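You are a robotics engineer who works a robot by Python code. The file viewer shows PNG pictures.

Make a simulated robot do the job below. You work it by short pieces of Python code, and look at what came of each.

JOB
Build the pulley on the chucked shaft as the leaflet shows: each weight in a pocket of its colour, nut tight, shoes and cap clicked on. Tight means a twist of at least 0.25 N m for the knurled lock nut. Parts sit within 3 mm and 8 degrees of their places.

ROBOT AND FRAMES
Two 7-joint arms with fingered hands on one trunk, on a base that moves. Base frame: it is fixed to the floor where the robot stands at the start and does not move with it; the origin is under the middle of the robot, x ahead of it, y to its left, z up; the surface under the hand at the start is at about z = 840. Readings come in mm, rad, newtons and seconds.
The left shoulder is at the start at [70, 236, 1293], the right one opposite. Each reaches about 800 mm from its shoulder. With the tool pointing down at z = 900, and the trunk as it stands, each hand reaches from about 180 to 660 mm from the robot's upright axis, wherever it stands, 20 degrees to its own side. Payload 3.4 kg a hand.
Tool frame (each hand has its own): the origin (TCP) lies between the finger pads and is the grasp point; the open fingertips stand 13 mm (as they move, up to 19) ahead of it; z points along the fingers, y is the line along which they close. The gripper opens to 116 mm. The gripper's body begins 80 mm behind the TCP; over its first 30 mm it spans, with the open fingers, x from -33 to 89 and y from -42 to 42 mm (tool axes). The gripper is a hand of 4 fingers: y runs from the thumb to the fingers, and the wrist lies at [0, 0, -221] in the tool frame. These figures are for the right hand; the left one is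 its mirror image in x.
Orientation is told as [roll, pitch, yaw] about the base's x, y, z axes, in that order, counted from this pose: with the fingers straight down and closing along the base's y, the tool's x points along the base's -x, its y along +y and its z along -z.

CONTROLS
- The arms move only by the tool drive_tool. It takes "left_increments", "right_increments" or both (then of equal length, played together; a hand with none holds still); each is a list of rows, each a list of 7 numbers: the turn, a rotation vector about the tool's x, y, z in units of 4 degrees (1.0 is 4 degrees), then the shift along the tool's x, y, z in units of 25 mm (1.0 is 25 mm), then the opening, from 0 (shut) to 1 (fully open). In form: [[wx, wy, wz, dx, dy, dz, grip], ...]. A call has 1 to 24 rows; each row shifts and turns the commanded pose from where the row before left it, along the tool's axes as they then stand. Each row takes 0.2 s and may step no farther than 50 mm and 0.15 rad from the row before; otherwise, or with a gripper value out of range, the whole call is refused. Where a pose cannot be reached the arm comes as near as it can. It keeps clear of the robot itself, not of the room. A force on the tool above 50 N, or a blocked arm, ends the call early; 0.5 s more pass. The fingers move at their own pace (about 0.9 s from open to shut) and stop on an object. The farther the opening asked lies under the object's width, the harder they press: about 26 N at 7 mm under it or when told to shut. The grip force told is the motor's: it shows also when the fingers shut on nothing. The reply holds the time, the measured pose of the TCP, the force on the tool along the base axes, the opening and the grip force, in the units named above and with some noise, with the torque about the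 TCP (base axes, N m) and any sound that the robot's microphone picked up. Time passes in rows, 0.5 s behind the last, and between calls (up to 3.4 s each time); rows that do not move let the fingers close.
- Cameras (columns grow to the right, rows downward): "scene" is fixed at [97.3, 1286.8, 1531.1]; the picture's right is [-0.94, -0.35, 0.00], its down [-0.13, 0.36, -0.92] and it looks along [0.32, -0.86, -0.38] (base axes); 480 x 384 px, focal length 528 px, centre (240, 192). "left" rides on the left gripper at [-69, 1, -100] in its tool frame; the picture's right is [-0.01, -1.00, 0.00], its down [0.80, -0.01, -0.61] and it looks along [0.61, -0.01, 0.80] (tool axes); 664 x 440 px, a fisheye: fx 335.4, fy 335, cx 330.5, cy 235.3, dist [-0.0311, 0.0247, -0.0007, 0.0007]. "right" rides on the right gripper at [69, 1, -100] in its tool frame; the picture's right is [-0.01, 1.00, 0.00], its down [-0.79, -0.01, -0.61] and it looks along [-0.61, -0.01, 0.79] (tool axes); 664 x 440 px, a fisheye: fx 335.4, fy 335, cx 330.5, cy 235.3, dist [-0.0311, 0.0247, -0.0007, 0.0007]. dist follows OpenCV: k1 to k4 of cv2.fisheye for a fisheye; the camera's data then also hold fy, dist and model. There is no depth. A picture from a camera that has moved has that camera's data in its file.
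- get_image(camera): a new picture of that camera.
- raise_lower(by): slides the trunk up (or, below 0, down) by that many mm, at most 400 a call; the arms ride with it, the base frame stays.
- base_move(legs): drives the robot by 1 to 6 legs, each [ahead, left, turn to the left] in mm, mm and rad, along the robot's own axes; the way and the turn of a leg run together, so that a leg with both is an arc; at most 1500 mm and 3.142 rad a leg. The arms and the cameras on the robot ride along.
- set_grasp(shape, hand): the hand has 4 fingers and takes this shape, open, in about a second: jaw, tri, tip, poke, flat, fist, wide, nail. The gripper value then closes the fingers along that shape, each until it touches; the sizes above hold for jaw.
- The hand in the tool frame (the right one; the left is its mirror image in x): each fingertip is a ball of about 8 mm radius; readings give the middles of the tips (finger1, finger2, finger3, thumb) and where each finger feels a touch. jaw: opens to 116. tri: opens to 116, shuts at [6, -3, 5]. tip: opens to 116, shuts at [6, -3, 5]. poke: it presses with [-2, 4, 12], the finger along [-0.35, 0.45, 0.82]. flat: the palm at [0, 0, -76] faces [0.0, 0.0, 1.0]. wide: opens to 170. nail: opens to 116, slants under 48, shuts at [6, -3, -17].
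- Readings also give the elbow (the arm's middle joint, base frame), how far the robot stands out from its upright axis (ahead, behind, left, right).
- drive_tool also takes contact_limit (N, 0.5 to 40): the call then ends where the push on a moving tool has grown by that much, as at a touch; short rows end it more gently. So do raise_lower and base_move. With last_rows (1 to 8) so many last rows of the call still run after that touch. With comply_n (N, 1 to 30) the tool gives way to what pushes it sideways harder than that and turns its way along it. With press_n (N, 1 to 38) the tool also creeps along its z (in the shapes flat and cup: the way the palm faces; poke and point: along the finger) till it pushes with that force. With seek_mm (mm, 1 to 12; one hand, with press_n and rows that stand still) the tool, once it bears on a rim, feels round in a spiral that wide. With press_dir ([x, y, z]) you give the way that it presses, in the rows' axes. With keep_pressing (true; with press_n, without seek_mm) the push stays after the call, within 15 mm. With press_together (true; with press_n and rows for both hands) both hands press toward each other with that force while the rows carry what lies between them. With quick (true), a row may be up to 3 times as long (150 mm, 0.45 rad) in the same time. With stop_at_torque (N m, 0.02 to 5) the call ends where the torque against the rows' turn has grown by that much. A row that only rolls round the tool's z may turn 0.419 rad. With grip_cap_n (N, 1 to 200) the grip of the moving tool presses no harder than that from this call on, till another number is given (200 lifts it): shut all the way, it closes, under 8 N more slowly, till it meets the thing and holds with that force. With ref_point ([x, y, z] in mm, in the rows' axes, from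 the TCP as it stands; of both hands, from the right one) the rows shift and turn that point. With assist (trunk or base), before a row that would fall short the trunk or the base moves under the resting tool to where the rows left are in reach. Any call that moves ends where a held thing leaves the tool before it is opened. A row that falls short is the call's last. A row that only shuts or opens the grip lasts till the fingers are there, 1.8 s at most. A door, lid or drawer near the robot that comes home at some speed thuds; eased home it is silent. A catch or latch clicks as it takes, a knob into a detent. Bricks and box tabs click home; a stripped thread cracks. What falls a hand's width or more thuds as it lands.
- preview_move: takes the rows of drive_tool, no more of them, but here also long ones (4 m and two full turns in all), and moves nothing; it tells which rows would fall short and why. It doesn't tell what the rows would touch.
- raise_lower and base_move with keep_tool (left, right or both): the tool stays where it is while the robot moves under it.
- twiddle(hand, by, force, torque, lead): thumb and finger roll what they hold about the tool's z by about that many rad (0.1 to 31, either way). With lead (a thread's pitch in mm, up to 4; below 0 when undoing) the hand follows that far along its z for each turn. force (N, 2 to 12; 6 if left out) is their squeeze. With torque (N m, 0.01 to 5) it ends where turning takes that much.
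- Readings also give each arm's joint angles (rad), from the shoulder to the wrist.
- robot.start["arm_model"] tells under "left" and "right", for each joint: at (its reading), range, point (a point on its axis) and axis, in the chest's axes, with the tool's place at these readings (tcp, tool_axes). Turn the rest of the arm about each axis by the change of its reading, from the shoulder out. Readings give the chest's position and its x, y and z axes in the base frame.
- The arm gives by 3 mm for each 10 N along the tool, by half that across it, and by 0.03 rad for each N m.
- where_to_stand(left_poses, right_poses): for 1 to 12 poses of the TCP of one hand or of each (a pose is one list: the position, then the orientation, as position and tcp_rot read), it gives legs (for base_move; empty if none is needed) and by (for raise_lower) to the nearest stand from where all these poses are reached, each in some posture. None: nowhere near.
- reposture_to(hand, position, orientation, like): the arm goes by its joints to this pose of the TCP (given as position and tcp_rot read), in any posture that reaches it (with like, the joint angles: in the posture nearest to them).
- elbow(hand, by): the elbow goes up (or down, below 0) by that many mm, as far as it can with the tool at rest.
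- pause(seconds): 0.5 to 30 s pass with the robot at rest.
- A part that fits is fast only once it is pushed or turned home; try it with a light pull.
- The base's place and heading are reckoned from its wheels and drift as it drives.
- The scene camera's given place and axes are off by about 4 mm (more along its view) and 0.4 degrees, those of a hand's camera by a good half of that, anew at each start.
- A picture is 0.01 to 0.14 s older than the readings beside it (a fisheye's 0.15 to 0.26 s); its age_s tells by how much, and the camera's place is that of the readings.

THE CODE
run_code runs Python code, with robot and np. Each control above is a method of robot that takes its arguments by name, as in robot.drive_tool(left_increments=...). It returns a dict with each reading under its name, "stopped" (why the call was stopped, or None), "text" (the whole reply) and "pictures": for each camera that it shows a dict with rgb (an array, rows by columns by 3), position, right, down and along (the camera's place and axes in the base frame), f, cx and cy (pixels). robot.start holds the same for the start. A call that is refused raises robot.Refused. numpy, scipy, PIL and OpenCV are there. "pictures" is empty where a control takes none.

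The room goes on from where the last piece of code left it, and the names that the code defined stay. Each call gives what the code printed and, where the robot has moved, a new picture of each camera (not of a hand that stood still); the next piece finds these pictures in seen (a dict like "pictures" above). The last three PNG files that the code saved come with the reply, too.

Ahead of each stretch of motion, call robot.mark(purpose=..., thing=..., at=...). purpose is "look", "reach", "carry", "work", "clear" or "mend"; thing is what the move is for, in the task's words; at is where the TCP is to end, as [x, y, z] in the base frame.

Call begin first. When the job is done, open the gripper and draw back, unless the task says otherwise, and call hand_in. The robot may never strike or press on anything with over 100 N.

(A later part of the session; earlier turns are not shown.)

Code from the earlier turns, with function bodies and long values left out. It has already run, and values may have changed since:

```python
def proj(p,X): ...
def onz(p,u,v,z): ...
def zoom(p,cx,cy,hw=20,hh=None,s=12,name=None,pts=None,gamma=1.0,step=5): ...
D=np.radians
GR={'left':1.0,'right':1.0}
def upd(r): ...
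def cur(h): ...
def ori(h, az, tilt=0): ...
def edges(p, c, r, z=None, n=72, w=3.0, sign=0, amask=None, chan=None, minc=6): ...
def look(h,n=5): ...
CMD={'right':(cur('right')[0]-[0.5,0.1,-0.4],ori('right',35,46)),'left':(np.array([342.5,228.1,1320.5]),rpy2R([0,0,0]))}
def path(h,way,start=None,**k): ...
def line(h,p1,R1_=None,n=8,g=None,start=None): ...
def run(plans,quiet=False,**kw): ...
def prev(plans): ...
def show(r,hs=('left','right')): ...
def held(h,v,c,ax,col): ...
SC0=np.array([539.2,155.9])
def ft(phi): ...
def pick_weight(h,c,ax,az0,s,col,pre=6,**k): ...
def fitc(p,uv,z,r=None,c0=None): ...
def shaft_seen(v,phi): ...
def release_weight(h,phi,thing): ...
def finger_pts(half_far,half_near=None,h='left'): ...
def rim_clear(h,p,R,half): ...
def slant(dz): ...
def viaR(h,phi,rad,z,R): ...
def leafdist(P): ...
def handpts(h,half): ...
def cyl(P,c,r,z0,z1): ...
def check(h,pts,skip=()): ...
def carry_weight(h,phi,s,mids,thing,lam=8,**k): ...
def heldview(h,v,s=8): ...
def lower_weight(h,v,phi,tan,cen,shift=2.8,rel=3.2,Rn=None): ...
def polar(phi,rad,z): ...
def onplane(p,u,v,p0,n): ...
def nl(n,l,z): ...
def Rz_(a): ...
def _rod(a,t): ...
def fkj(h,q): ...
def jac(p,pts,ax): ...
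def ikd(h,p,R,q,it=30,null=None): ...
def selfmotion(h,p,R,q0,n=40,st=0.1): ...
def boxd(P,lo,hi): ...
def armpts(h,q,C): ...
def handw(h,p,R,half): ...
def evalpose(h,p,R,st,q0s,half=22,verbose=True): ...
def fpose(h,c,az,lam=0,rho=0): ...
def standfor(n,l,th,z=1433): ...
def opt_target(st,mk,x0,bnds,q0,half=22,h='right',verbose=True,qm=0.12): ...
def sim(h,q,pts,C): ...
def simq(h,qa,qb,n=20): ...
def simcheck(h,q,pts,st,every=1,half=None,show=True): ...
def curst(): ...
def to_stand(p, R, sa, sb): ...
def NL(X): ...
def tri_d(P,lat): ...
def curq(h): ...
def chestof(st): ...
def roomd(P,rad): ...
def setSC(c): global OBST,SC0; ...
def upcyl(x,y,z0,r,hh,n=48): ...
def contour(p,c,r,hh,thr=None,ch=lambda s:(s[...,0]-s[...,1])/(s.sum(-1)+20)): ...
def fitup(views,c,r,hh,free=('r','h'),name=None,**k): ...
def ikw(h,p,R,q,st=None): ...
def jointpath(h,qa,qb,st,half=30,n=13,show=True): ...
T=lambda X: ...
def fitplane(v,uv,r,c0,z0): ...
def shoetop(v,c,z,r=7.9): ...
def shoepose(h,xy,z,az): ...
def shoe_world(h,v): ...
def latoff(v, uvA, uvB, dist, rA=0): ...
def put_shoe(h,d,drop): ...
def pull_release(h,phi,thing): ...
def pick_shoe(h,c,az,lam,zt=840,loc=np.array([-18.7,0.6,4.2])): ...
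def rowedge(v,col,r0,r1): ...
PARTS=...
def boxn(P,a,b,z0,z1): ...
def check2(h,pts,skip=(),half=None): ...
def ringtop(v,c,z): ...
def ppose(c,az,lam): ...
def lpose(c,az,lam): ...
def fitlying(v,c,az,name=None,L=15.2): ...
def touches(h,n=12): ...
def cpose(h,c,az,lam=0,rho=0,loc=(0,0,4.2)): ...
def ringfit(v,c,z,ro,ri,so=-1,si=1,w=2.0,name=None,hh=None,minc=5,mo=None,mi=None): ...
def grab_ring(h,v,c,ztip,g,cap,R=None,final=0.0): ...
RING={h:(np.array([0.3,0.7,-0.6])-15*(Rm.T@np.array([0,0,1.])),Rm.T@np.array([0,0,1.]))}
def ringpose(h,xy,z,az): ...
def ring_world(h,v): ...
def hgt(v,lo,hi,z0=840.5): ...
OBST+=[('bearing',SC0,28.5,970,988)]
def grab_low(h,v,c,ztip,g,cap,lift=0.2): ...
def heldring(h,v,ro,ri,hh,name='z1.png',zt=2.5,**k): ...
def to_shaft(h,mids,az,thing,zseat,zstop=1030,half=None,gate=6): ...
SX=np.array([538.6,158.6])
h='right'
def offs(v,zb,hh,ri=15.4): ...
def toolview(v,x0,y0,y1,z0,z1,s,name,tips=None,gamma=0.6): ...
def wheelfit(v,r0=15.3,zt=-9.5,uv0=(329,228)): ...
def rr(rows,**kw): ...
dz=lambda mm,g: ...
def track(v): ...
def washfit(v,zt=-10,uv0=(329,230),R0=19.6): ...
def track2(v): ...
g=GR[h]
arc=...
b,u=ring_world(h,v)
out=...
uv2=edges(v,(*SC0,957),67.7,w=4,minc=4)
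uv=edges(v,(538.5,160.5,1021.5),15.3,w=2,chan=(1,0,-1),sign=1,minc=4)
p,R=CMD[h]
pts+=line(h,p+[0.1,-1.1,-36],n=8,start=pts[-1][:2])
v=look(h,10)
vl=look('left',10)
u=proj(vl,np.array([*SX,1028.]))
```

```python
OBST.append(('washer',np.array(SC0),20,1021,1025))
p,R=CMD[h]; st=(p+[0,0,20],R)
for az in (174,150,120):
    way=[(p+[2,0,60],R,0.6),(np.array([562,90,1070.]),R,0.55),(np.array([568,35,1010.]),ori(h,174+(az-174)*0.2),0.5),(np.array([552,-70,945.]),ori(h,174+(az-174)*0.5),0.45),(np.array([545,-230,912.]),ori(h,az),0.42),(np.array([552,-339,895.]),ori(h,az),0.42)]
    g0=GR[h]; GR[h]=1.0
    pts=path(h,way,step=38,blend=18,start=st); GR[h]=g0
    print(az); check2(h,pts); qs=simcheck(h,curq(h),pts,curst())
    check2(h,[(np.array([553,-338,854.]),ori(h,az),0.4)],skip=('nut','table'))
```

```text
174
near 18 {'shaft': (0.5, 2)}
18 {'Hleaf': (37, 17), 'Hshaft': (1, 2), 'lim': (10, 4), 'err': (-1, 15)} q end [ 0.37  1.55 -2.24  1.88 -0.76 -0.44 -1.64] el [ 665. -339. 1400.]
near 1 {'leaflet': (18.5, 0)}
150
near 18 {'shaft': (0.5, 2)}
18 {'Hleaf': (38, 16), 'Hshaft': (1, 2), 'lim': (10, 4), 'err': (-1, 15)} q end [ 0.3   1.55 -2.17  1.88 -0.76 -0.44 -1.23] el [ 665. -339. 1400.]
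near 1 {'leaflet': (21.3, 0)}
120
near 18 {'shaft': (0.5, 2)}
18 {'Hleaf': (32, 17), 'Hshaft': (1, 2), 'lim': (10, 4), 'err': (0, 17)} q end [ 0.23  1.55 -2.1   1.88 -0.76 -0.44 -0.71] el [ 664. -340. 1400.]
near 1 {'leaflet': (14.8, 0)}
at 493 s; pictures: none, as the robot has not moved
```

```python
az=174
st=(p+[0,0,16],R)
way=[(p+[-58,3,16],R,0.9),(np.array([478,95,1015.]),R,0.7),(np.array([490,10,975.]),R,0.55),(np.array([520,-110,930.]),R,0.45),(np.array([542,-240,908.]),R,0.42),(np.array([551,-339,895.]),R,0.42)]
g0=GR[h]; GR[h]=1.0
pts=path(h,way,step=40,blend=18,start=st); GR[h]=g0
check2(h,pts); qs=simcheck(h,curq(h),pts,curst())
for x,q in zip(pts,qs): print(x[0].round(),round(x[2],2),q.round(2))
way=[(p+[55,-5,16],R,0.9),(np.array([590,80,1025.]),R,0.7),(np.array([572,10,985.]),R,0.55),(np.array([548,-110,930.]),R,0.45),(np.array([545,-240,908.]),R,0.42),(np.array([551,-339,895.]),R,0.42)]
g0=GR[h]; GR[h]=1.0
ptsB=path(h,way,step=40,blend=18,start=st); GR[h]=g0
check2(h,ptsB); qs=simcheck(h,curq(h),ptsB,curst())
```

```text
near 17 {'shaft': (15.8, 3), 'shaft2': (15.7, 2), 'bearing': (15.8, 3), 'spacer': (15.9, 3), 'sprocket': (2.3, 2), 'gold': (3.7, 2), 'washer': (10.0, 3)}
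17 {'Hleaf': (38, 16), 'Hshaft': (16, 3), 'lim': (13, 6), 'err': (-1, 14)} q end [ 0.55  1.54 -2.43  1.88 -0.77 -0.45 -1.63] el [ 666. -338. 1399.]
[ 518.  160. 1031.] 0.96 [ 0.93  0.45 -1.68  2.11  0.88 -1.55 -2.24]
[ 485.  157. 1029.] 0.9 [ 0.9   0.37 -1.71  2.12  0.84 -1.59 -2.15]
[ 479.  125. 1022.] 0.79 [ 0.87  0.45 -1.77  2.21  0.77 -1.58 -2.11]
[ 479.   89. 1012.] 0.69 [ 0.84  0.55 -1.84  2.29  0.68 -1.55 -2.09]
[484.  55. 996.] 0.63 [ 0.82  0.65 -1.92  2.34  0.58 -1.49 -2.09]
[489.  21. 980.] 0.57 [ 0.79  0.76 -2.01  2.37  0.47 -1.42 -2.1 ]
[496. -13. 966.] 0.53 [ 0.78  0.88 -2.09  2.38  0.36 -1.33 -2.11]
[504. -48. 953.] 0.5 [ 0.76  1.   -2.16  2.38  0.26 -1.24 -2.14]
[513. -82. 940.] 0.47 [ 0.75  1.11 -2.22  2.36  0.16 -1.13 -2.16]
[ 521. -117.  929.] 0.45 [ 0.73  1.21 -2.28  2.32  0.07 -1.02 -2.17]
[ 527. -154.  923.] 0.44 [ 0.71  1.32 -2.32  2.29 -0.03 -0.91 -2.18]
[ 534. -191.  916.] 0.43 [ 0.69  1.41 -2.35  2.24 -0.12 -0.79 -2.17]
[ 540. -227.  910.] 0.42 [ 0.66  1.48 -2.38  2.17 -0.22 -0.68 -2.13]
[ 544. -264.  905.] 0.42 [ 0.63  1.52 -2.39  2.09 -0.35 -0.58 -2.03]
[ 548. -302.  900.] 0.42 [ 0.59  1.55 -2.41  1.99 -0.53 -0.5  -1.87]
[ 550. -328.  896.] 0.42 [ 0.56  1.54 -2.42  1.91 -0.69 -0.46 -1.71]
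[ 551. -339.  895.] 0.42 [ 0.55  1.54 -2.43  1.88 -0.77 -0.45 -1.63]
near 16 {'shaft': (21.2, 2), 'shaft2': (16.3, 2), 'shoe': (19.8, 4), 'spacer': (21.6, 2), 'sprocket': (5.3, 2), 'gold': (4.3, 2), 'washer': (11.2, 2)}
16 {'Hleaf': (38, 15), 'Hshaft': (16, 2), 'lim': (13, 6), 'err': (-1, 13)} q end [ 0.35  1.55 -2.22  1.88 -0.76 -0.45 -1.64] el [ 665. -339. 1399.]
at 493 s; pictures: none, as the robot has not moved
```

```python
st=(p+[0,0,24],R)
way=[(p+[66,-8,26],R,0.9),(np.array([598,80,1032.]),R,0.7),(np.array([574,10,988.]),R,0.55),(np.array([548,-110,930.]),R,0.45),(np.array([545,-240,908.]),R,0.42),(np.array([551,-339,893.]),R,0.42)]
g0=GR[h]; GR[h]=1.0
pts=path(h,way,step=40,blend=18,start=st); GR[h]=g0
check2(h,pts); qs=simcheck(h,curq(h),pts,curst())
m=min((cyl(handw(h,a,b,max(8+c*58,13.5))[0],np.array(SC0),29,1000,1025)-handw(h,a,b,max(8+c*58,13.5))[1]).min() for a,b,c in pts); print(m); assert m>10
robot.mark(purpose='clear',thing='white washer',at=list(p+[66,-8,26]))
r=run({h:[(p+[0,0,0.5],R,0.25),(p+[0,0,8],R,0.4),(p+[0,0,18],R,0.7),(p+[0,0,24],R,1.0)]},quiet=True); print(r['stopped'],r.get(h+'_touch'))
r=upd(robot.set_grasp(shape='tip',hand='right')); GR[h]=1.0; print(r[h+'_fingertips'])
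r0=prev({h:pts}); assert 'every row' in r0['text']
robot.mark(purpose='reach',thing='knurled lock nut',at=[553,-338,854])
r=run({h:pts})
v=look(h,10); vl=look('left',10)
u=proj(v,np.array([553,-338,852.])); zoom(v,u[0],u[1],60,60,7,'z1.png',gamma=0.7,step=10)
u=proj(vl,np.array([*SX,1022.])); zoom(vl,u[0],u[1],45,40,11,'z2.png',gamma=0.6,step=10);
```

```text
near 17 {'sprocket': (17.5, 3), 'gold': (16.6, 3), 'washer': (23.1, 3), 'nut': (24.7, 15)}
17 {'Hleaf': (37, 16), 'Hshaft': (29, 3), 'lim': (13, 6), 'err': (-1, 14)} q end [ 0.33  1.54 -2.21  1.87 -0.76 -0.45 -1.64] el [ 665. -338. 1397.]
14.192186615836611
None None
[[19.3, 65.1, 4.7], [-18.9, 66.6, 3.4], [-18.7, -65.7, 5.3], [19.1, -65.5, 4.6]]
every row is in reach
right fingertips at the last pose, as now bent (base frame): [[563.0, -405.0, 885.0], [525.0, -401.0, 886.0], [538.0, -271.0, 886.0], [576.0, -274.0, 885.0]]
right pos [549.4, -338.4, 889.4] rot [-0.007, -0.001, 3.037] F [0.7, 0.2, 0.4] M [-0.01, 0.02, 0.01] w 49.8 gf 0.1
   tips [[18.8, 32.7, 4.2], [-18.8, 32.8, 4.9], [-19.5, -33.0, 5.2], [19.3, -32.8, 3.9]] q [0.267, 1.525, -2.145, 1.862, -0.778, -0.452, -1.62] elbow [666.2, -340.1, 1392.9]
    {'stopped': None, 'clock': 500.1, "right joints allow a turn about the tool's z of": [4.538, -1.396], 'robot x, y, heading': [297.1, 21.3, 0.67], 'chest position': [300.4, 20.0, 1433.4]}
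   err right [-1.6  0.6 -3.6] [0.007 0.    0.   ]
at 500 s; pictures: scene, right, z1.png, z2.png
```

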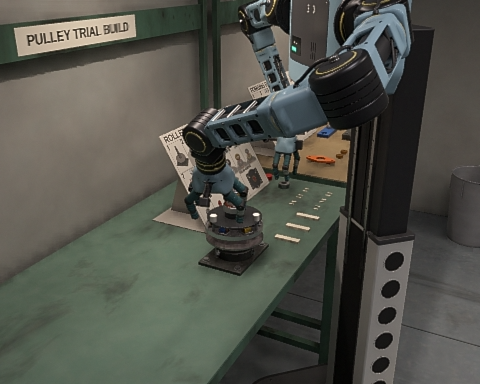

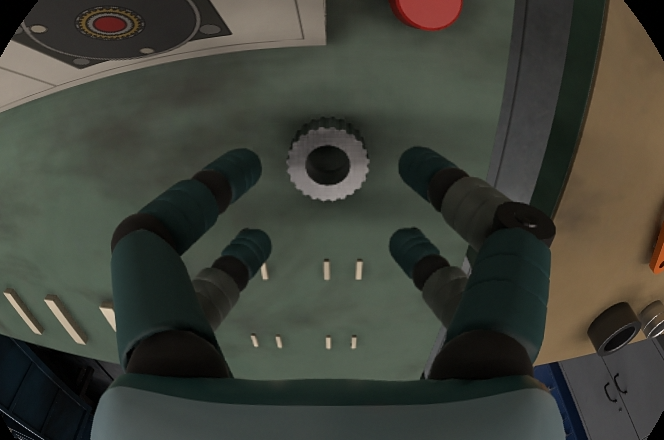

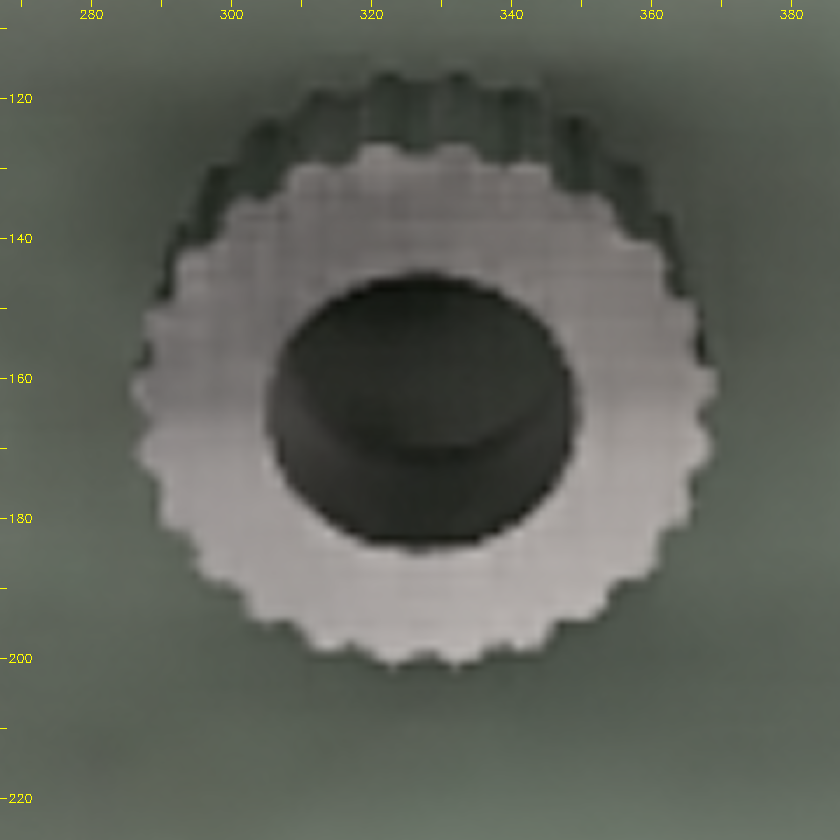

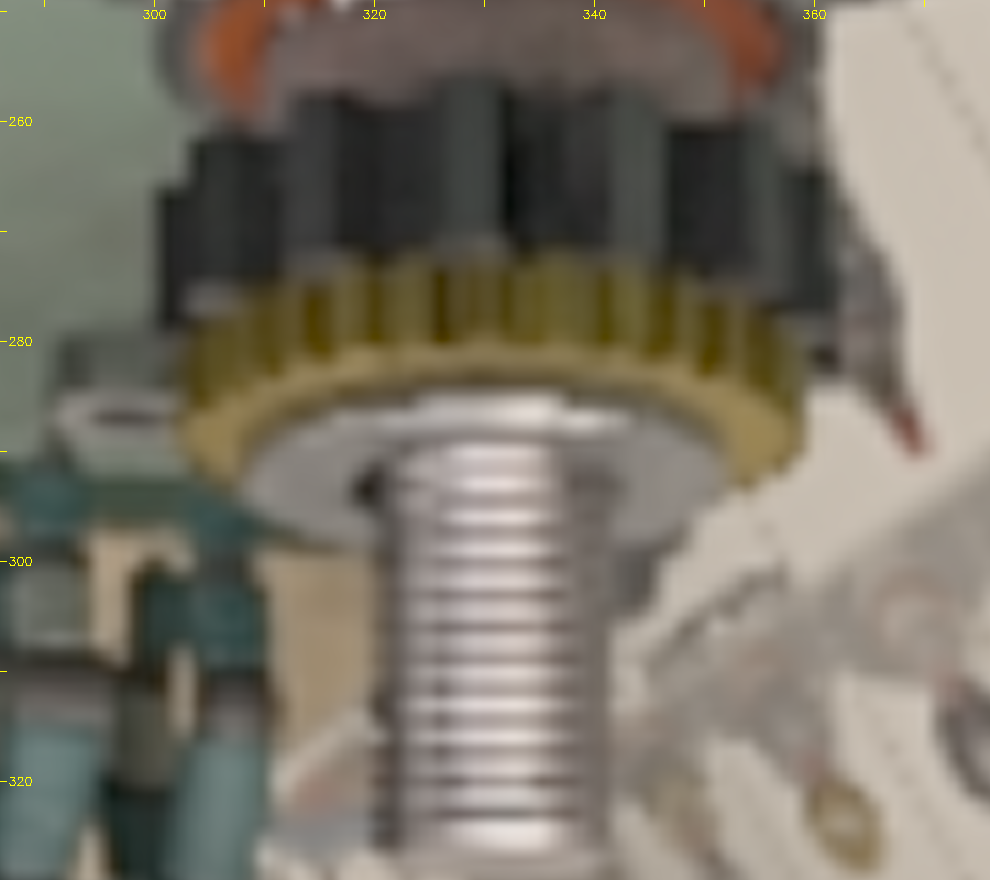

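```python
tips=np.array([(321,126.3),(333,126.3),(344.5,129.5),(354,134.5),(362,142),(367,151),(369.5,160.5),(368.7,170.5),(366,180),(360.5,188.3),(353,194.8),(343.5,199.5),(333,201.7),(323,201.5),(312.5,199.3),(303,194.5),(295.5,188),(290,180.5),(286.5,171),(285.5,161.5),(287.5,151.5),(292.3,142.5),(299.5,135),(309.5,129.5)])
for z in (851,853,855):
    c0=onz(v,327.3,164.5,z); uv=edges(v,c0,10.2,w=1.5,sign=1,minc=3); print(z,fitc(v,tips,z),fitc(v,uv,z,None,c0[:2]))
print('near rim top',onz(v,333,126.3,853).round(1),[onz(v,332.5,116.2,z).round(1) for z in (840,838,836,834)])
zoom(v,425,22,45,22,10,'z1.png',gamma=0.7,step=10); print(onz(v,428,10,850))
```

```text
851 (array([ 552.65, -338.21,   19.68]), np.float64(0.11), 24) (array([ 552.88, -338.1 ,   10.38]), np.float64(0.11), 72)
853 (array([ 553.6 , -338.34,   19.4 ]), np.float64(0.11), 24) (array([ 553.82, -338.23,   10.24]), np.float64(0.11), 72)
855 (array([ 554.55, -338.47,   19.12]), np.float64(0.11), 24) (array([ 554.77, -338.37,   10.09]), np.float64(0.11), 72)
near rim top [ 572.5 -342.9  853. ] [array([ 573.2, -342.8,  840. ]), array([ 572.6, -342.7,  838. ]), array([ 572. , -342.6,  836. ]), array([ 571.4, -342.6,  834. ])]
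[ 621.27327933 -386.85587598  850.        ]
at 500 s; pictures: z1.png
```

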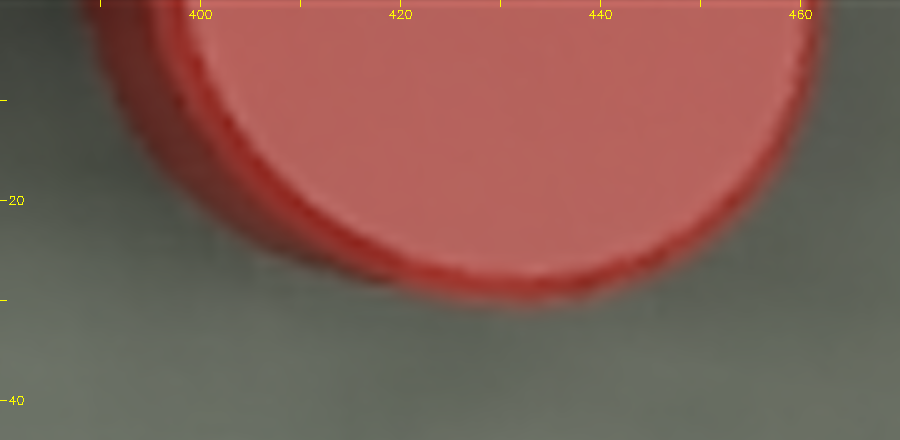

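```python
v=grab_low(h,v,(553.4,-338.3),849.6,0.32,6,lift=0.8)
p,Rm=v['tcp']
for z in (852,853,854,855):
    c0=np.array([p[0],p[1],z]); uv=edges(v,c0,10.25,w=2,sign=1,minc=3); f=fitc(v,uv,z,None,c0[:2]); print(z,f,(Rm.T@(np.array([*f[0][:2],z])-p)).round(2))
zoom(v,330,215,80,80,5,'z1.png',gamma=0.7,step=10);
```

```text
down [  4.    0.5 -35.4]
stopped in row 8 (right hand): the force on the tool changed by as much as was asked; the commanded pose now lies on the row's line, as far along as the tool got [[18.7, 29.1, 14.1], None, [-19.0, -30.6, 13.5], None] [ 555.5 -337.8  853.8] [-0.3, 0.7, 1.1]
right pos [554.3, -338.4, 854.4] rot [-0.007, -0.001, 3.037] F [-0.1, 0.3, -0.1] M [0.02, -0.02, 0.04] w 15.7 gf 6.0
   tips [[18.8, 15.6, 3.7], [-19.3, 15.9, 4.5], [-18.9, -14.5, 3.8], [19.4, -15.3, 5.3]] q [0.241, 1.391, -2.128, 1.717, -0.789, -0.449, -1.534] elbow [667.8, -327.0, 1357.6]
    {'stopped': None, 'clock': 505.1, 'right_touch': [[13.6, 11.2, 4.3], [-14.2, 12.1, 5.0], [-14.6, -11.0, 2.7], [15.1, -10.6, 5.6]], "right joints allow a turn about the tool's z of": [4.712, -1.571], 'robot x, y, heading': [297.1, 21.3, 0.67], 'chest position': [300.6, 19.9, 1433.4]}
   err right [-0.7  0.1 -1.5] [0.007 0.    0.   ]
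852 (array([ 552.67, -339.26,   10.48]), np.float64(0.06), 57) [-1.53  1.04  2.39]
853 (array([ 553.36, -339.32,   10.37]), np.float64(0.06), 72) [-0.84  1.02  1.39]
854 (array([ 554.04, -339.39,   10.27]), np.float64(0.07), 72) [-0.15  1.01  0.39]
855 (array([ 554.73, -339.49,   10.16]), np.float64(0.07), 72) [ 0.54  1.03 -0.61]
at 505 s; pictures: scene, right, z1.png
```

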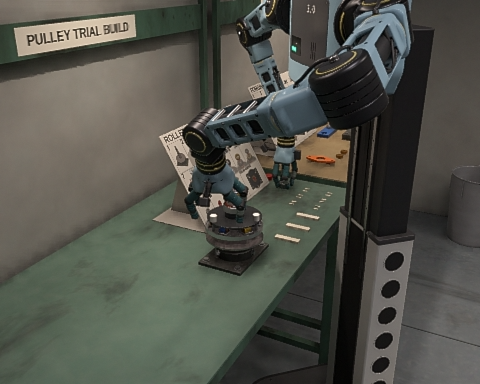

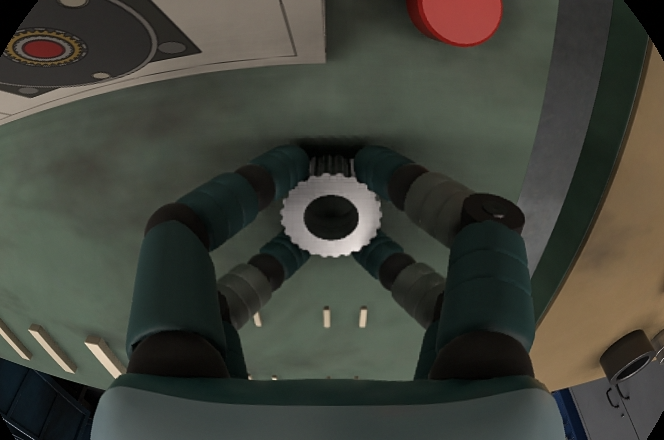

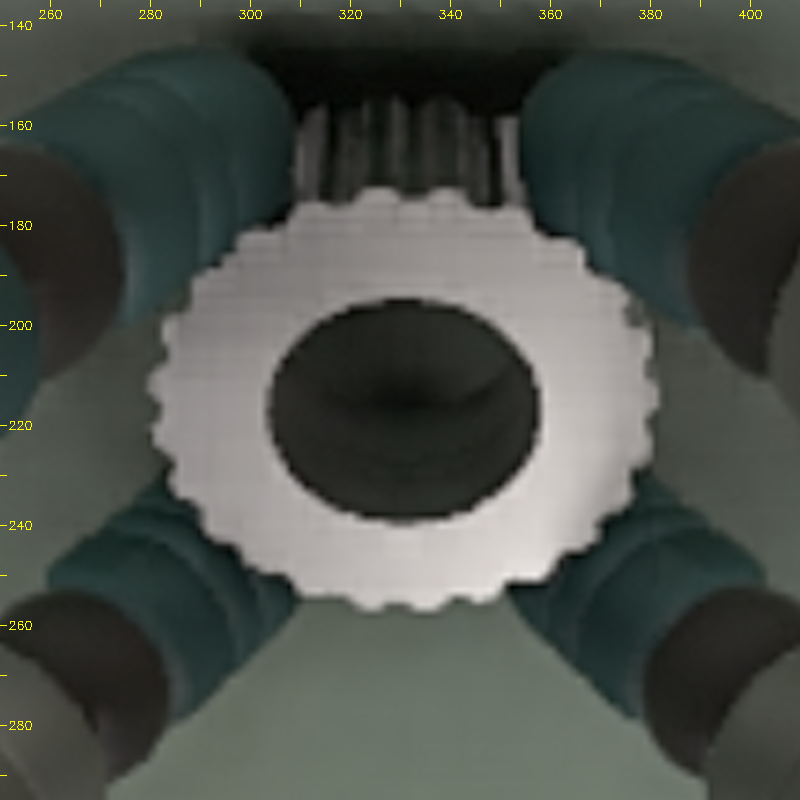

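```python
PARTS.pop('nut',None)
RING[h]=(np.array([-0.1,1.0,15.3]),np.array([0,0,-1.]))
p,R=CMD[h]; R3=ori(h,200)
tgt=np.array([538.6,158.0,1067.])-R3@RING[h][0]
way=[(p+[0,3,30],R,0),(np.array([545,-230,915.]),R,0),(np.array([548,-110,940.]),R,0),(np.array([574,10,1000.]),ori(h,182),0),(np.array([584,85,1066.]),ori(h,192),0),(np.array([566,120,1092.]),R3,0),(tgt+[5,-8,8],R3,0),(tgt,R3,0)]
pts=path(h,way,step=32,blend=16); check2(h,pts,half=16); qs=simcheck(h,curq(h),pts,curst(),half=16)
for p_,R_,_ in pts:
    b=p_+R_@RING[h][0]; rr_=np.hypot(*(b[:2]-SC0)); assert b[2]>1065 or rr_>50+(48 if b[2]<985 else 0),(b,rr_)
print(len(pts)); r0=prev({h:pts[:24]}); assert 'every row' in r0['text']
# sweep of the hand round the shaft
for zt in (1072,1040):
    sw=[(np.array([*SC0,zt]),ori(h,a),0.3) for a in range(205,-130,-15)]; check2(h,sw,skip=('shaft','washer','gold','shaft2','sprocket')); simcheck(h,qs[-1],sw,curst())
```

```text
near 21 {'shaft': (16.3, 20), 'table': (19.7, 0)}
21 {'Hleaf': (24, 0), 'Hshaft': (16, 20), 'lim': (9, 11), 'err': (-1, 20)} q end [ 1.04  0.51 -1.6   2.21  1.02 -1.62 -2.7 ] el [ 738.  -71. 1304.]
21
every row is in reach
right fingertips at the last pose, as now bent (base frame): [[560.0, 151.0, 1080.0], [525.0, 138.0, 1080.0], [514.0, 167.0, 1080.0], [550.0, 180.0, 1079.0]]
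near 23 {}
23 {'Hshaft': (15, 0), 'lim': (0, 14), 'err': (-18, 18)} q end [ 0.31  0.34 -1.03  2.19  0.49 -2.01  2.51] el [ 617. -115. 1185.]
near 23 {}
23 {'Hshaft': (13, 0), 'lim': (0, 19), 'err': (-2, 20)} q end [-0.21 -0.06 -0.67  2.13 -0.2  -1.99  1.86] el [ 451. -116. 1163.]
at 505 s; pictures: scene
```

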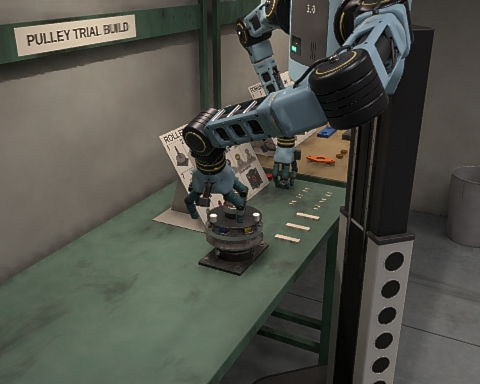

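```python
robot.mark(purpose='carry',thing='knurled lock nut',at=[*SX,1071])
r=run({h:pts})
v=look(h,10); vl=look('left',10); print(ring_world(h,v))
p,Rm=v['tcp']
c0=p+Rm@np.array([0,1,0.3]); uv=edges(v,c0,10.25,w=2,sign=0,minc=3); f=fitc(v,uv,c0[2],None,c0[:2]); print('bore',f,(Rm.T@(np.array([*f[0][:2],c0[2]])-p)).round(2))
uv2=edges(v,(*SC0,957),67.7,w=4,minc=4); print('plate',fitc(v,uv2,957,None,np.array(SC0)))
zoom(v,330,185,85,85,5,'z1.png',gamma=0.6,step=10); u=proj(vl,np.array([*SX,1062.])); zoom(vl,u[0],u[1],45,35,11,'z2.png',gamma=0.6,step=10);
```

```text
right pos [537.8, 160.5, 1084.3] rot [-0.003, -0.001, -2.794] F [-0.5, -1.0, -0.9] M [-0.03, -0.03, 0.01] w 15.5 gf 5.5
   tips [[18.8, 15.6, 3.7], [-19.3, 15.4, 4.3], [-18.9, -14.5, 3.8], [19.4, -15.3, 5.3]] q [1.038, 0.513, -1.593, 2.227, 1.028, -1.623, -2.684] elbow [737.2, -73.2, 1302.7]
    {'stopped': None, 'clock': 510.9, 'right_touch': [[14.4, 11.9, 4.6], [-14.9, 11.5, 4.1], [-15.2, -10.5, 3.6], [14.9, -11.6, 5.3]], "right joints allow a turn about the tool's z of": [5.934, -0.349], 'robot x, y, heading': [297.1, 21.3, 0.67], 'chest position': [299.8, 22.6, 1432.3]}
   err right [-0.6  1.5  2. ] [ 0.002  0.002 -0.001]
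(array([ 538.0165915 ,  159.56368743, 1068.99717651]), array([ 0.0019621 , -0.00247995,  0.999995  ]))
bore (array([538.08, 160.09,  10.32]), np.float64(0.09), 72) [0.12 0.48 0.3 ]
plate (array([540.4 , 160.21,  68.29]), np.float64(0.33), 61)
at 511 s; pictures: scene, right, z1.png, z2.png
```

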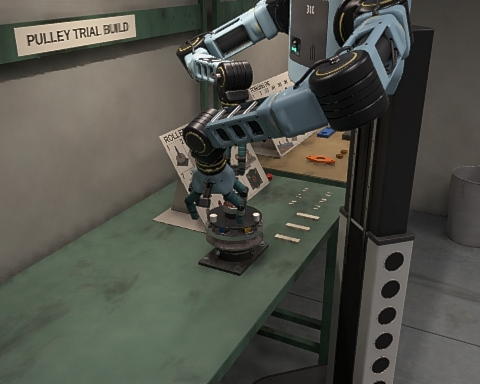

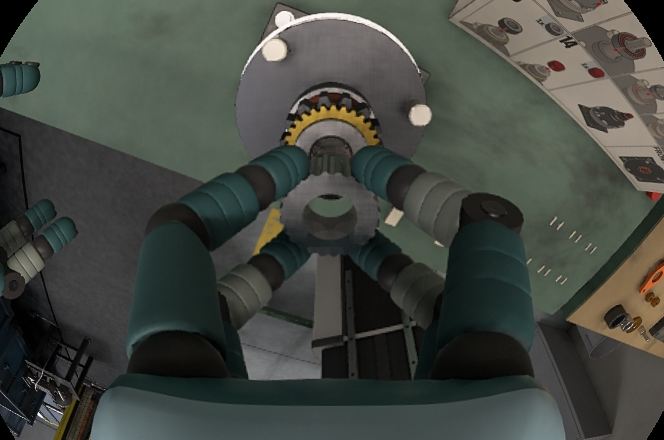

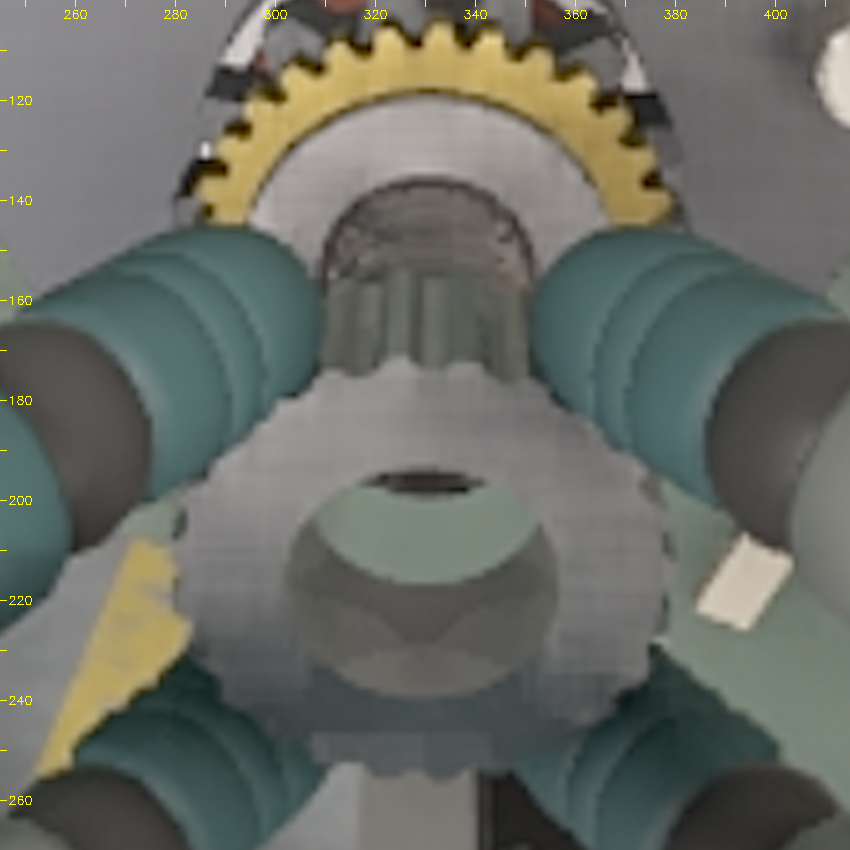

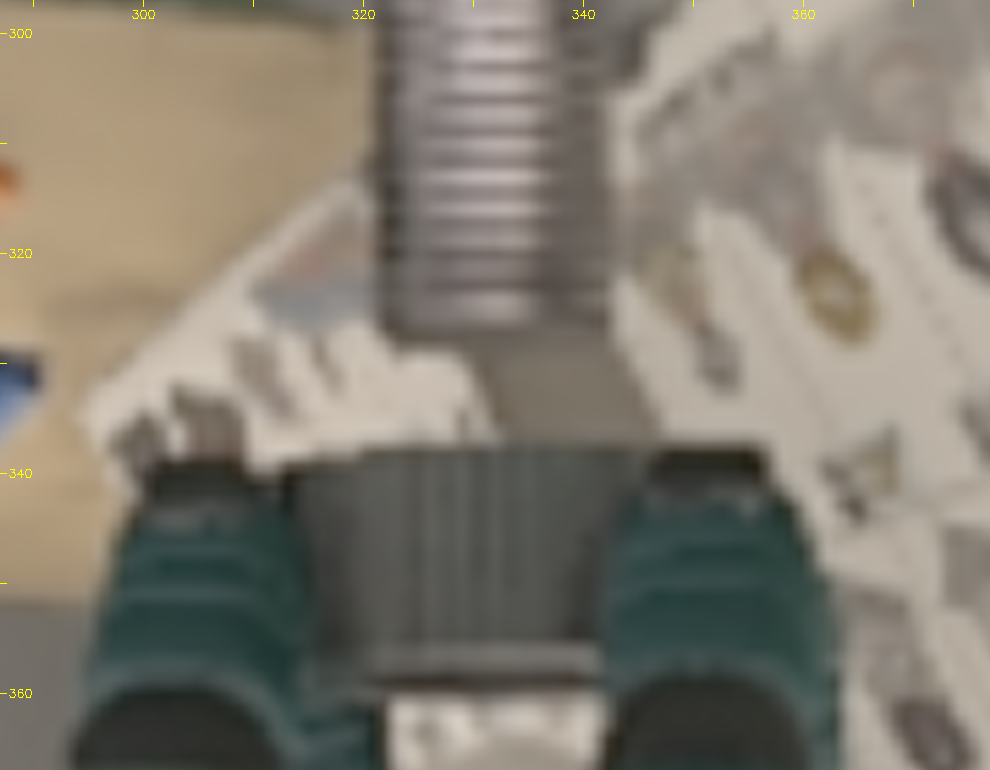

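```python
fwv=-v['tcp'][1][:2,0]
for z in (1056.5,1058,1059.5): print(z,(onz(v,329.7,198.8,z)[:2]-8.5*fwv).round(2))
fw=np.degrees(np.arctan2(fwv[1],fwv[0]))
for z in (1023.5,1025,1026.5):
    uv=edges(v,(539,160,z),19.6,w=2.5,sign=-1,minc=4,amask=lambda a:np.cos(D(a-fw))<-0.3); print(z,fitc(v,uv,z,None,np.array([539,160.])),fitc(v,uv,z,19.6,np.array([539,160.])))
```

```text
1056.5 [538.15 160.06]
1058 [539.01 160.37]
1059.5 [539.87 160.67]
1023.5 (array([537.39, 159.31,  19.34]), np.float64(0.03), 27) (array([537.08, 159.19,  19.6 ]), np.float64(0.06), 27)
1025 (array([538.09, 159.55,  19.1 ]), np.float64(0.1), 29) (array([537.54, 159.33,  19.6 ]), np.float64(0.1), 29)
1026.5 (array([538.47, 159.7 ,  19.14]), np.float64(0.06), 29) (array([537.96, 159.5 ,  19.6 ]), np.float64(0.09), 29)
at 511 s; pictures: none, as the robot has not moved
```

```python
p,R=CMD[h]
pts=[(p+[0.8,0.1,-4],R,0),(p+[0.8,0,-8],R,0)]; pts+=line(h,p+[0.8,-0.1,-22],n=8,start=pts[-1][:2])
r=run({h:pts},contact_limit=3)
v=look(h,10); vl=look('left',10); print(ring_world(h,v))
zoom(v,330,200,70,70,6,'z1.png',gamma=0.6,step=10); u=proj(vl,np.array([*SX,1052.])); zoom(vl,u[0],u[1],45,35,11,'z2.png',gamma=0.6,step=10);
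```

```text
right pos [538.1, 158.4, 1061.8] rot [-0.003, -0.001, -2.794] F [-0.8, -0.2, -1.3] M [-0.01, 0.0, -0.02] w 15.7 gf 6.3
   tips [[18.8, 15.6, 3.7], [-19.1, 15.9, 3.7], [-18.5, -14.9, 5.5], [18.6, -15.1, 4.0]] q [1.011, 0.513, -1.635, 2.187, 0.974, -1.578, -2.702] elbow [734.0, -75.1, 1294.5]
    {'stopped': None, 'clock': 513.6, 'right_touch': [[15.6, 12.1, 3.6], [-15.0, 12.6, 4.0], [-15.2, -11.0, 3.9], [14.6, -10.6, 4.0]], "right joints allow a turn about the tool's z of": [6.109, -0.349], 'robot x, y, heading': [297.1, 21.3, 0.67], 'chest position': [299.8, 22.6, 1432.3]}
   err right [-1.1 -0.5  1.5] [ 0.002  0.002 -0.001]
(array([ 538.3165915 ,  157.46368743, 1046.49717651]), array([ 0.0019621 , -0.00247995,  0.999995  ]))
at 514 s; pictures: scene, right, z1.png, z2.png
```

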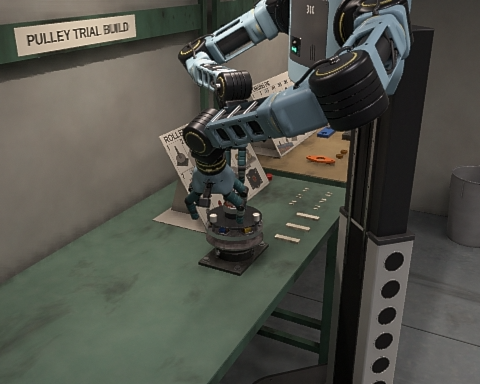

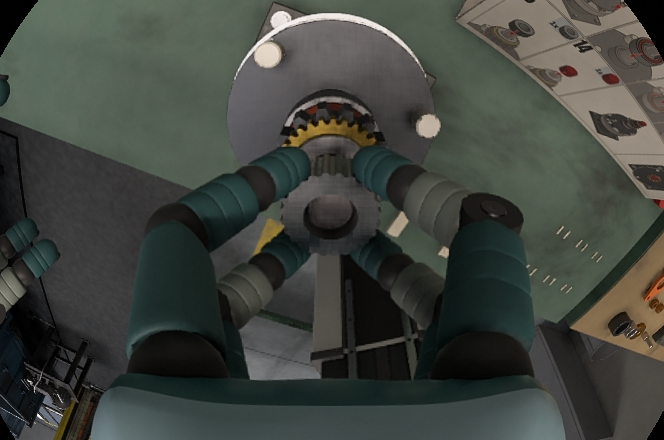

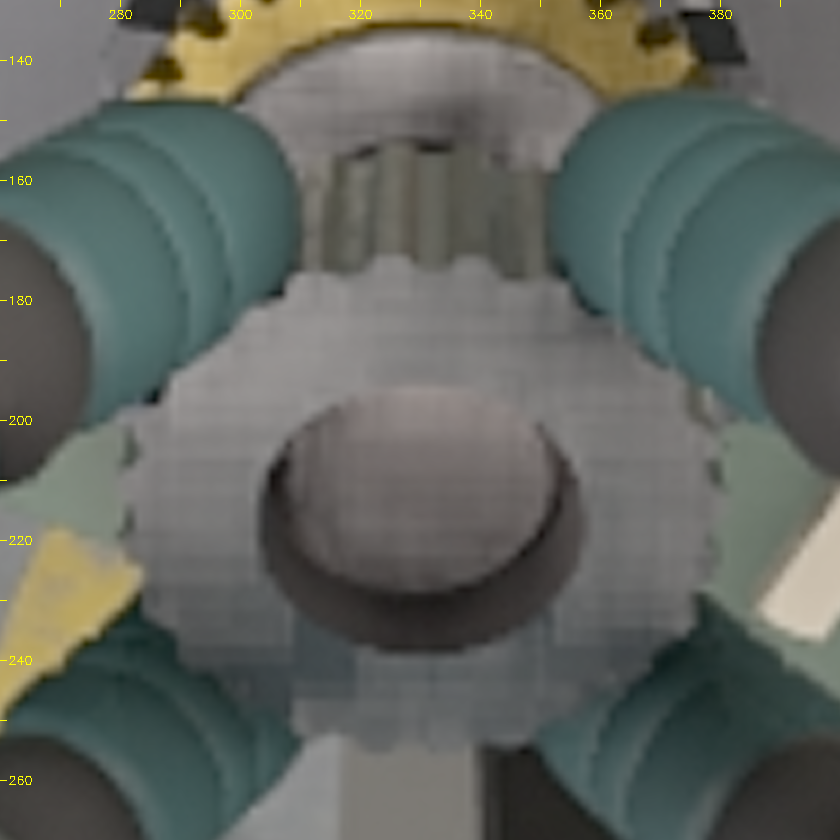

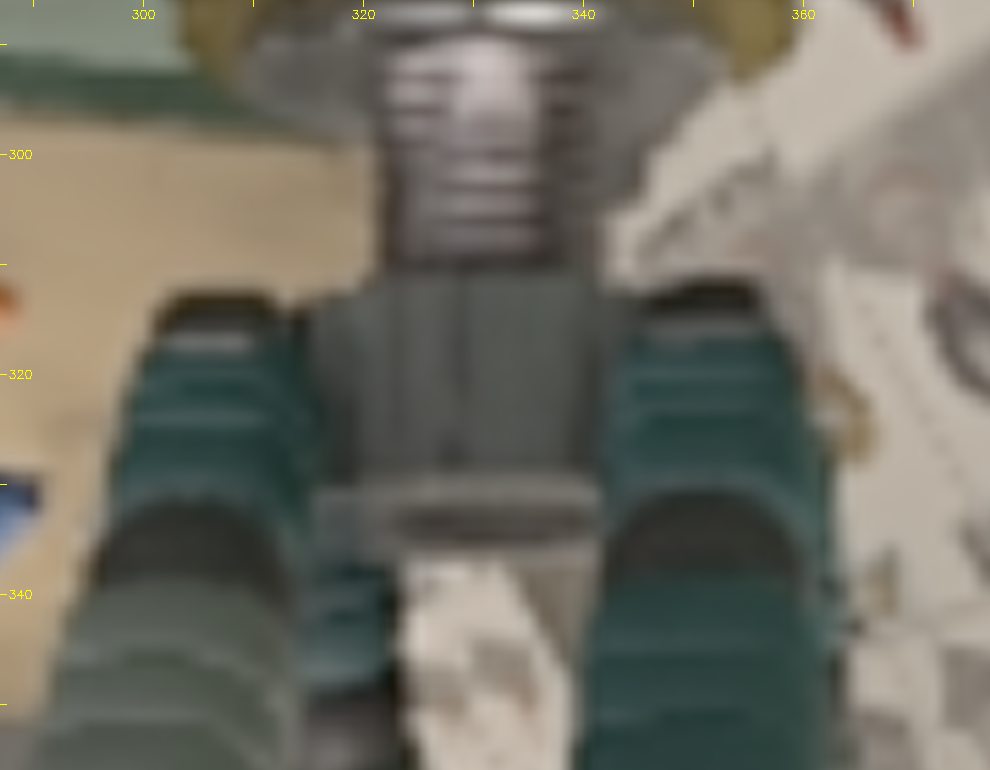

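```python
p,R=CMD[h]
r=run({h:line(h,p+[0,-0.1,-24],n=10)},contact_limit=3)
v=look(h,10); vl=look('left',10); print(ring_world(h,v))
zoom(v,330,215,80,80,5,'z1.png',gamma=0.6,step=10); u=proj(vl,np.array([*SX,1035.])); zoom(vl,u[0],u[1],45,35,11,'z2.png',gamma=0.6,step=10);
```

```text
right pos [538.0, 159.0, 1051.8] rot [-0.003, -0.001, -2.794] F [-0.1, 1.3, 0.3] M [0.03, -0.01, -0.04] w 16.0 gf 5.9
   tips [[18.8, 15.6, 3.7], [-19.1, 15.9, 3.7], [-18.5, -14.9, 5.5], [18.6, -15.1, 4.0]] q [0.997, 0.511, -1.653, 2.166, 0.951, -1.555, -2.709] elbow [733.8, -77.5, 1293.0]
    {'stopped': "stopped in row 7 (right hand): the force on the tool changed by as much as was asked; the commanded pose now lies on the row's line, as far along as the tool got", 'clock': 515.5, 'right_touch': [[15.0, 11.7, 4.5], [-14.9, 13.0, 4.2], [-15.3, -10.9, 4.8], [15.6, -11.2, 3.7]], "right joints allow a turn about the tool's z of": [6.283, -0.349], 'robot x, y, heading': [297.1, 21.3, 0.67], 'chest position': [299.9, 22.8, 1432.2]}
   err right [-1.2  0.2 -0. ] [ 0.002  0.002 -0.001]
(array([ 538.2165915 ,  158.06368743, 1036.49717651]), array([ 0.0019621 , -0.00247995,  0.999995  ]))
at 516 s; pictures: scene, right, z1.png, z2.png
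```

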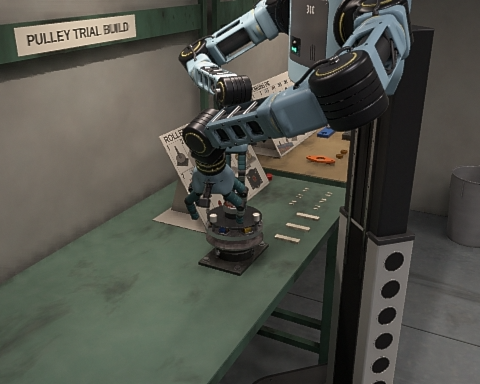

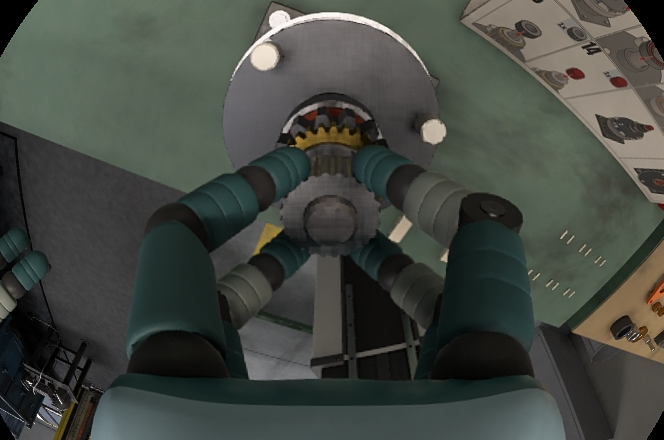

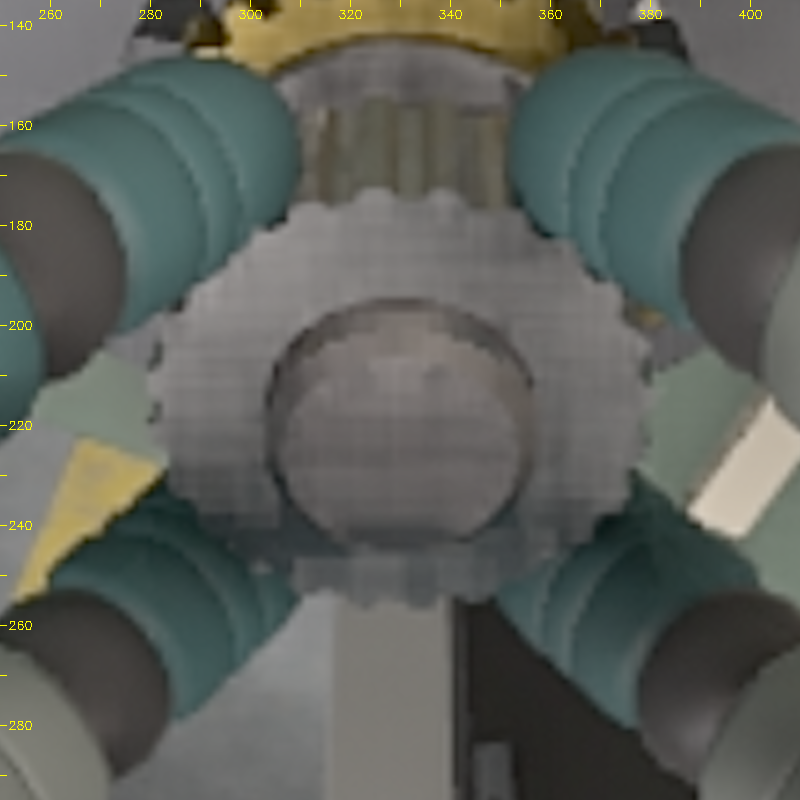

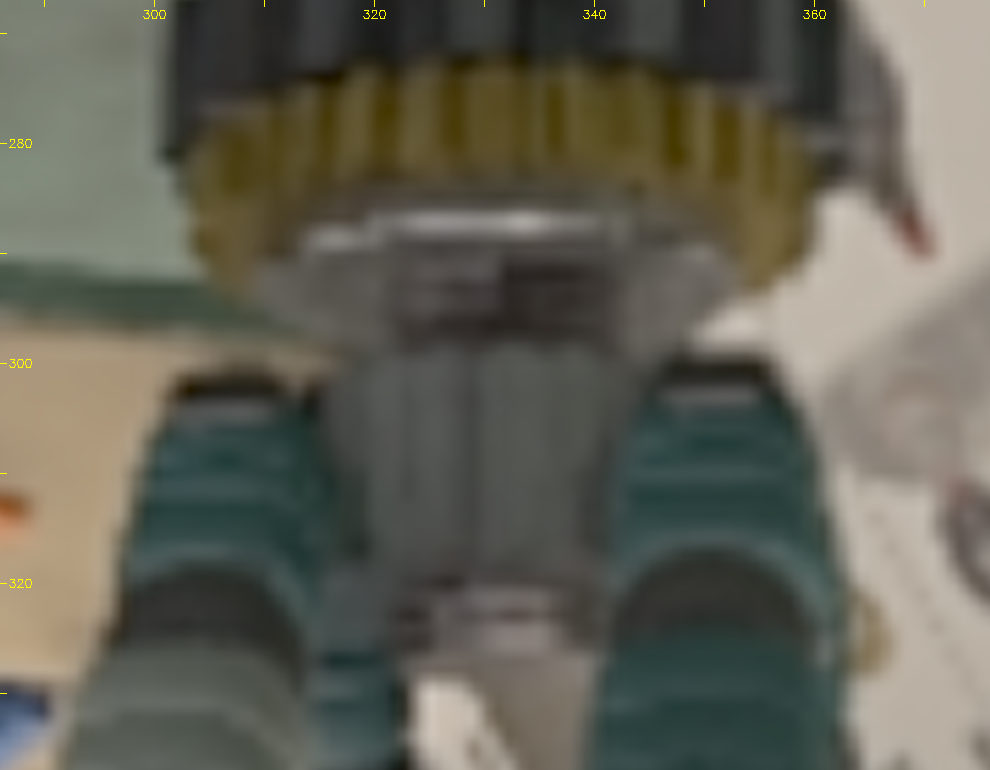

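```python
robot.mark(purpose='work',thing='knurled lock nut',at=[538,159,1040.5])
U=np.radians(4)
rows=[[0,0,0.2/U,0,0,0,0]]+[[0,0,0.38/U,0,0,0,0]]*13+[[0,0,0.2/U,0,0,0,0]]
print(robot.preview_move(right_increments=rows)['text'][:200])
r=upd(robot.drive_tool(right_increments=rows,press_n=2.5,stop_at_torque=0.2)); show(r,('right',))
v=look(h,8); vl=look('left',10); print(ring_world(h,v))
zoom(v,330,215,80,80,5,'z1.png',gamma=0.6,step=10); u=proj(vl,np.array([*SX,1035.])); zoom(vl,u[0],u[1],45,35,11,'z2.png',gamma=0.6,step=10);
```

```text
every row is in reach
right fingertips at the last pose, as now bent (base frame): [[559.0, 174.0, 1047.0], [548.0, 137.0, 1047.0], [518.0, 145.0, 1046.0], [529.0, 182.0, 1047.0]]
right pos [537.6, 158.9, 1048.7] rot [-0.006, 0.004, -1.849] F [-1.7, -1.9, 1.9] M [-0.02, -0.01, 0.03] w 15.6 gf 5.5
   tips [[19.9, 15.4, 4.7], [-19.1, 15.9, 3.7], [-18.5, -14.9, 5.5], [18.2, -15.2, 5.2]] q [0.014, 0.171, -0.831, 2.159, 0.143, -2.032, 1.85] elbow [534.1, -127.8, 1161.1]
    {'stopped': None, 'clock': 519.2, 'right_touch': [[13.8, 11.7, 3.8], [-14.8, 11.0, 3.9], [-13.6, -10.6, 4.6], [14.9, -10.8, 3.5]], "right joints allow a turn about the tool's z of": [1.047, -5.76], 'robot x, y, heading': [297.1, 21.3, 0.67], 'chest position': [299.4, 21.1, 1432.4]}
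(array([ 538.46261408,  158.61330136, 1033.39399788]), array([ 0.00467077, -0.00549388,  0.999974  ]))
at 519 s; pictures: scene, right, z1.png, z2.png
```

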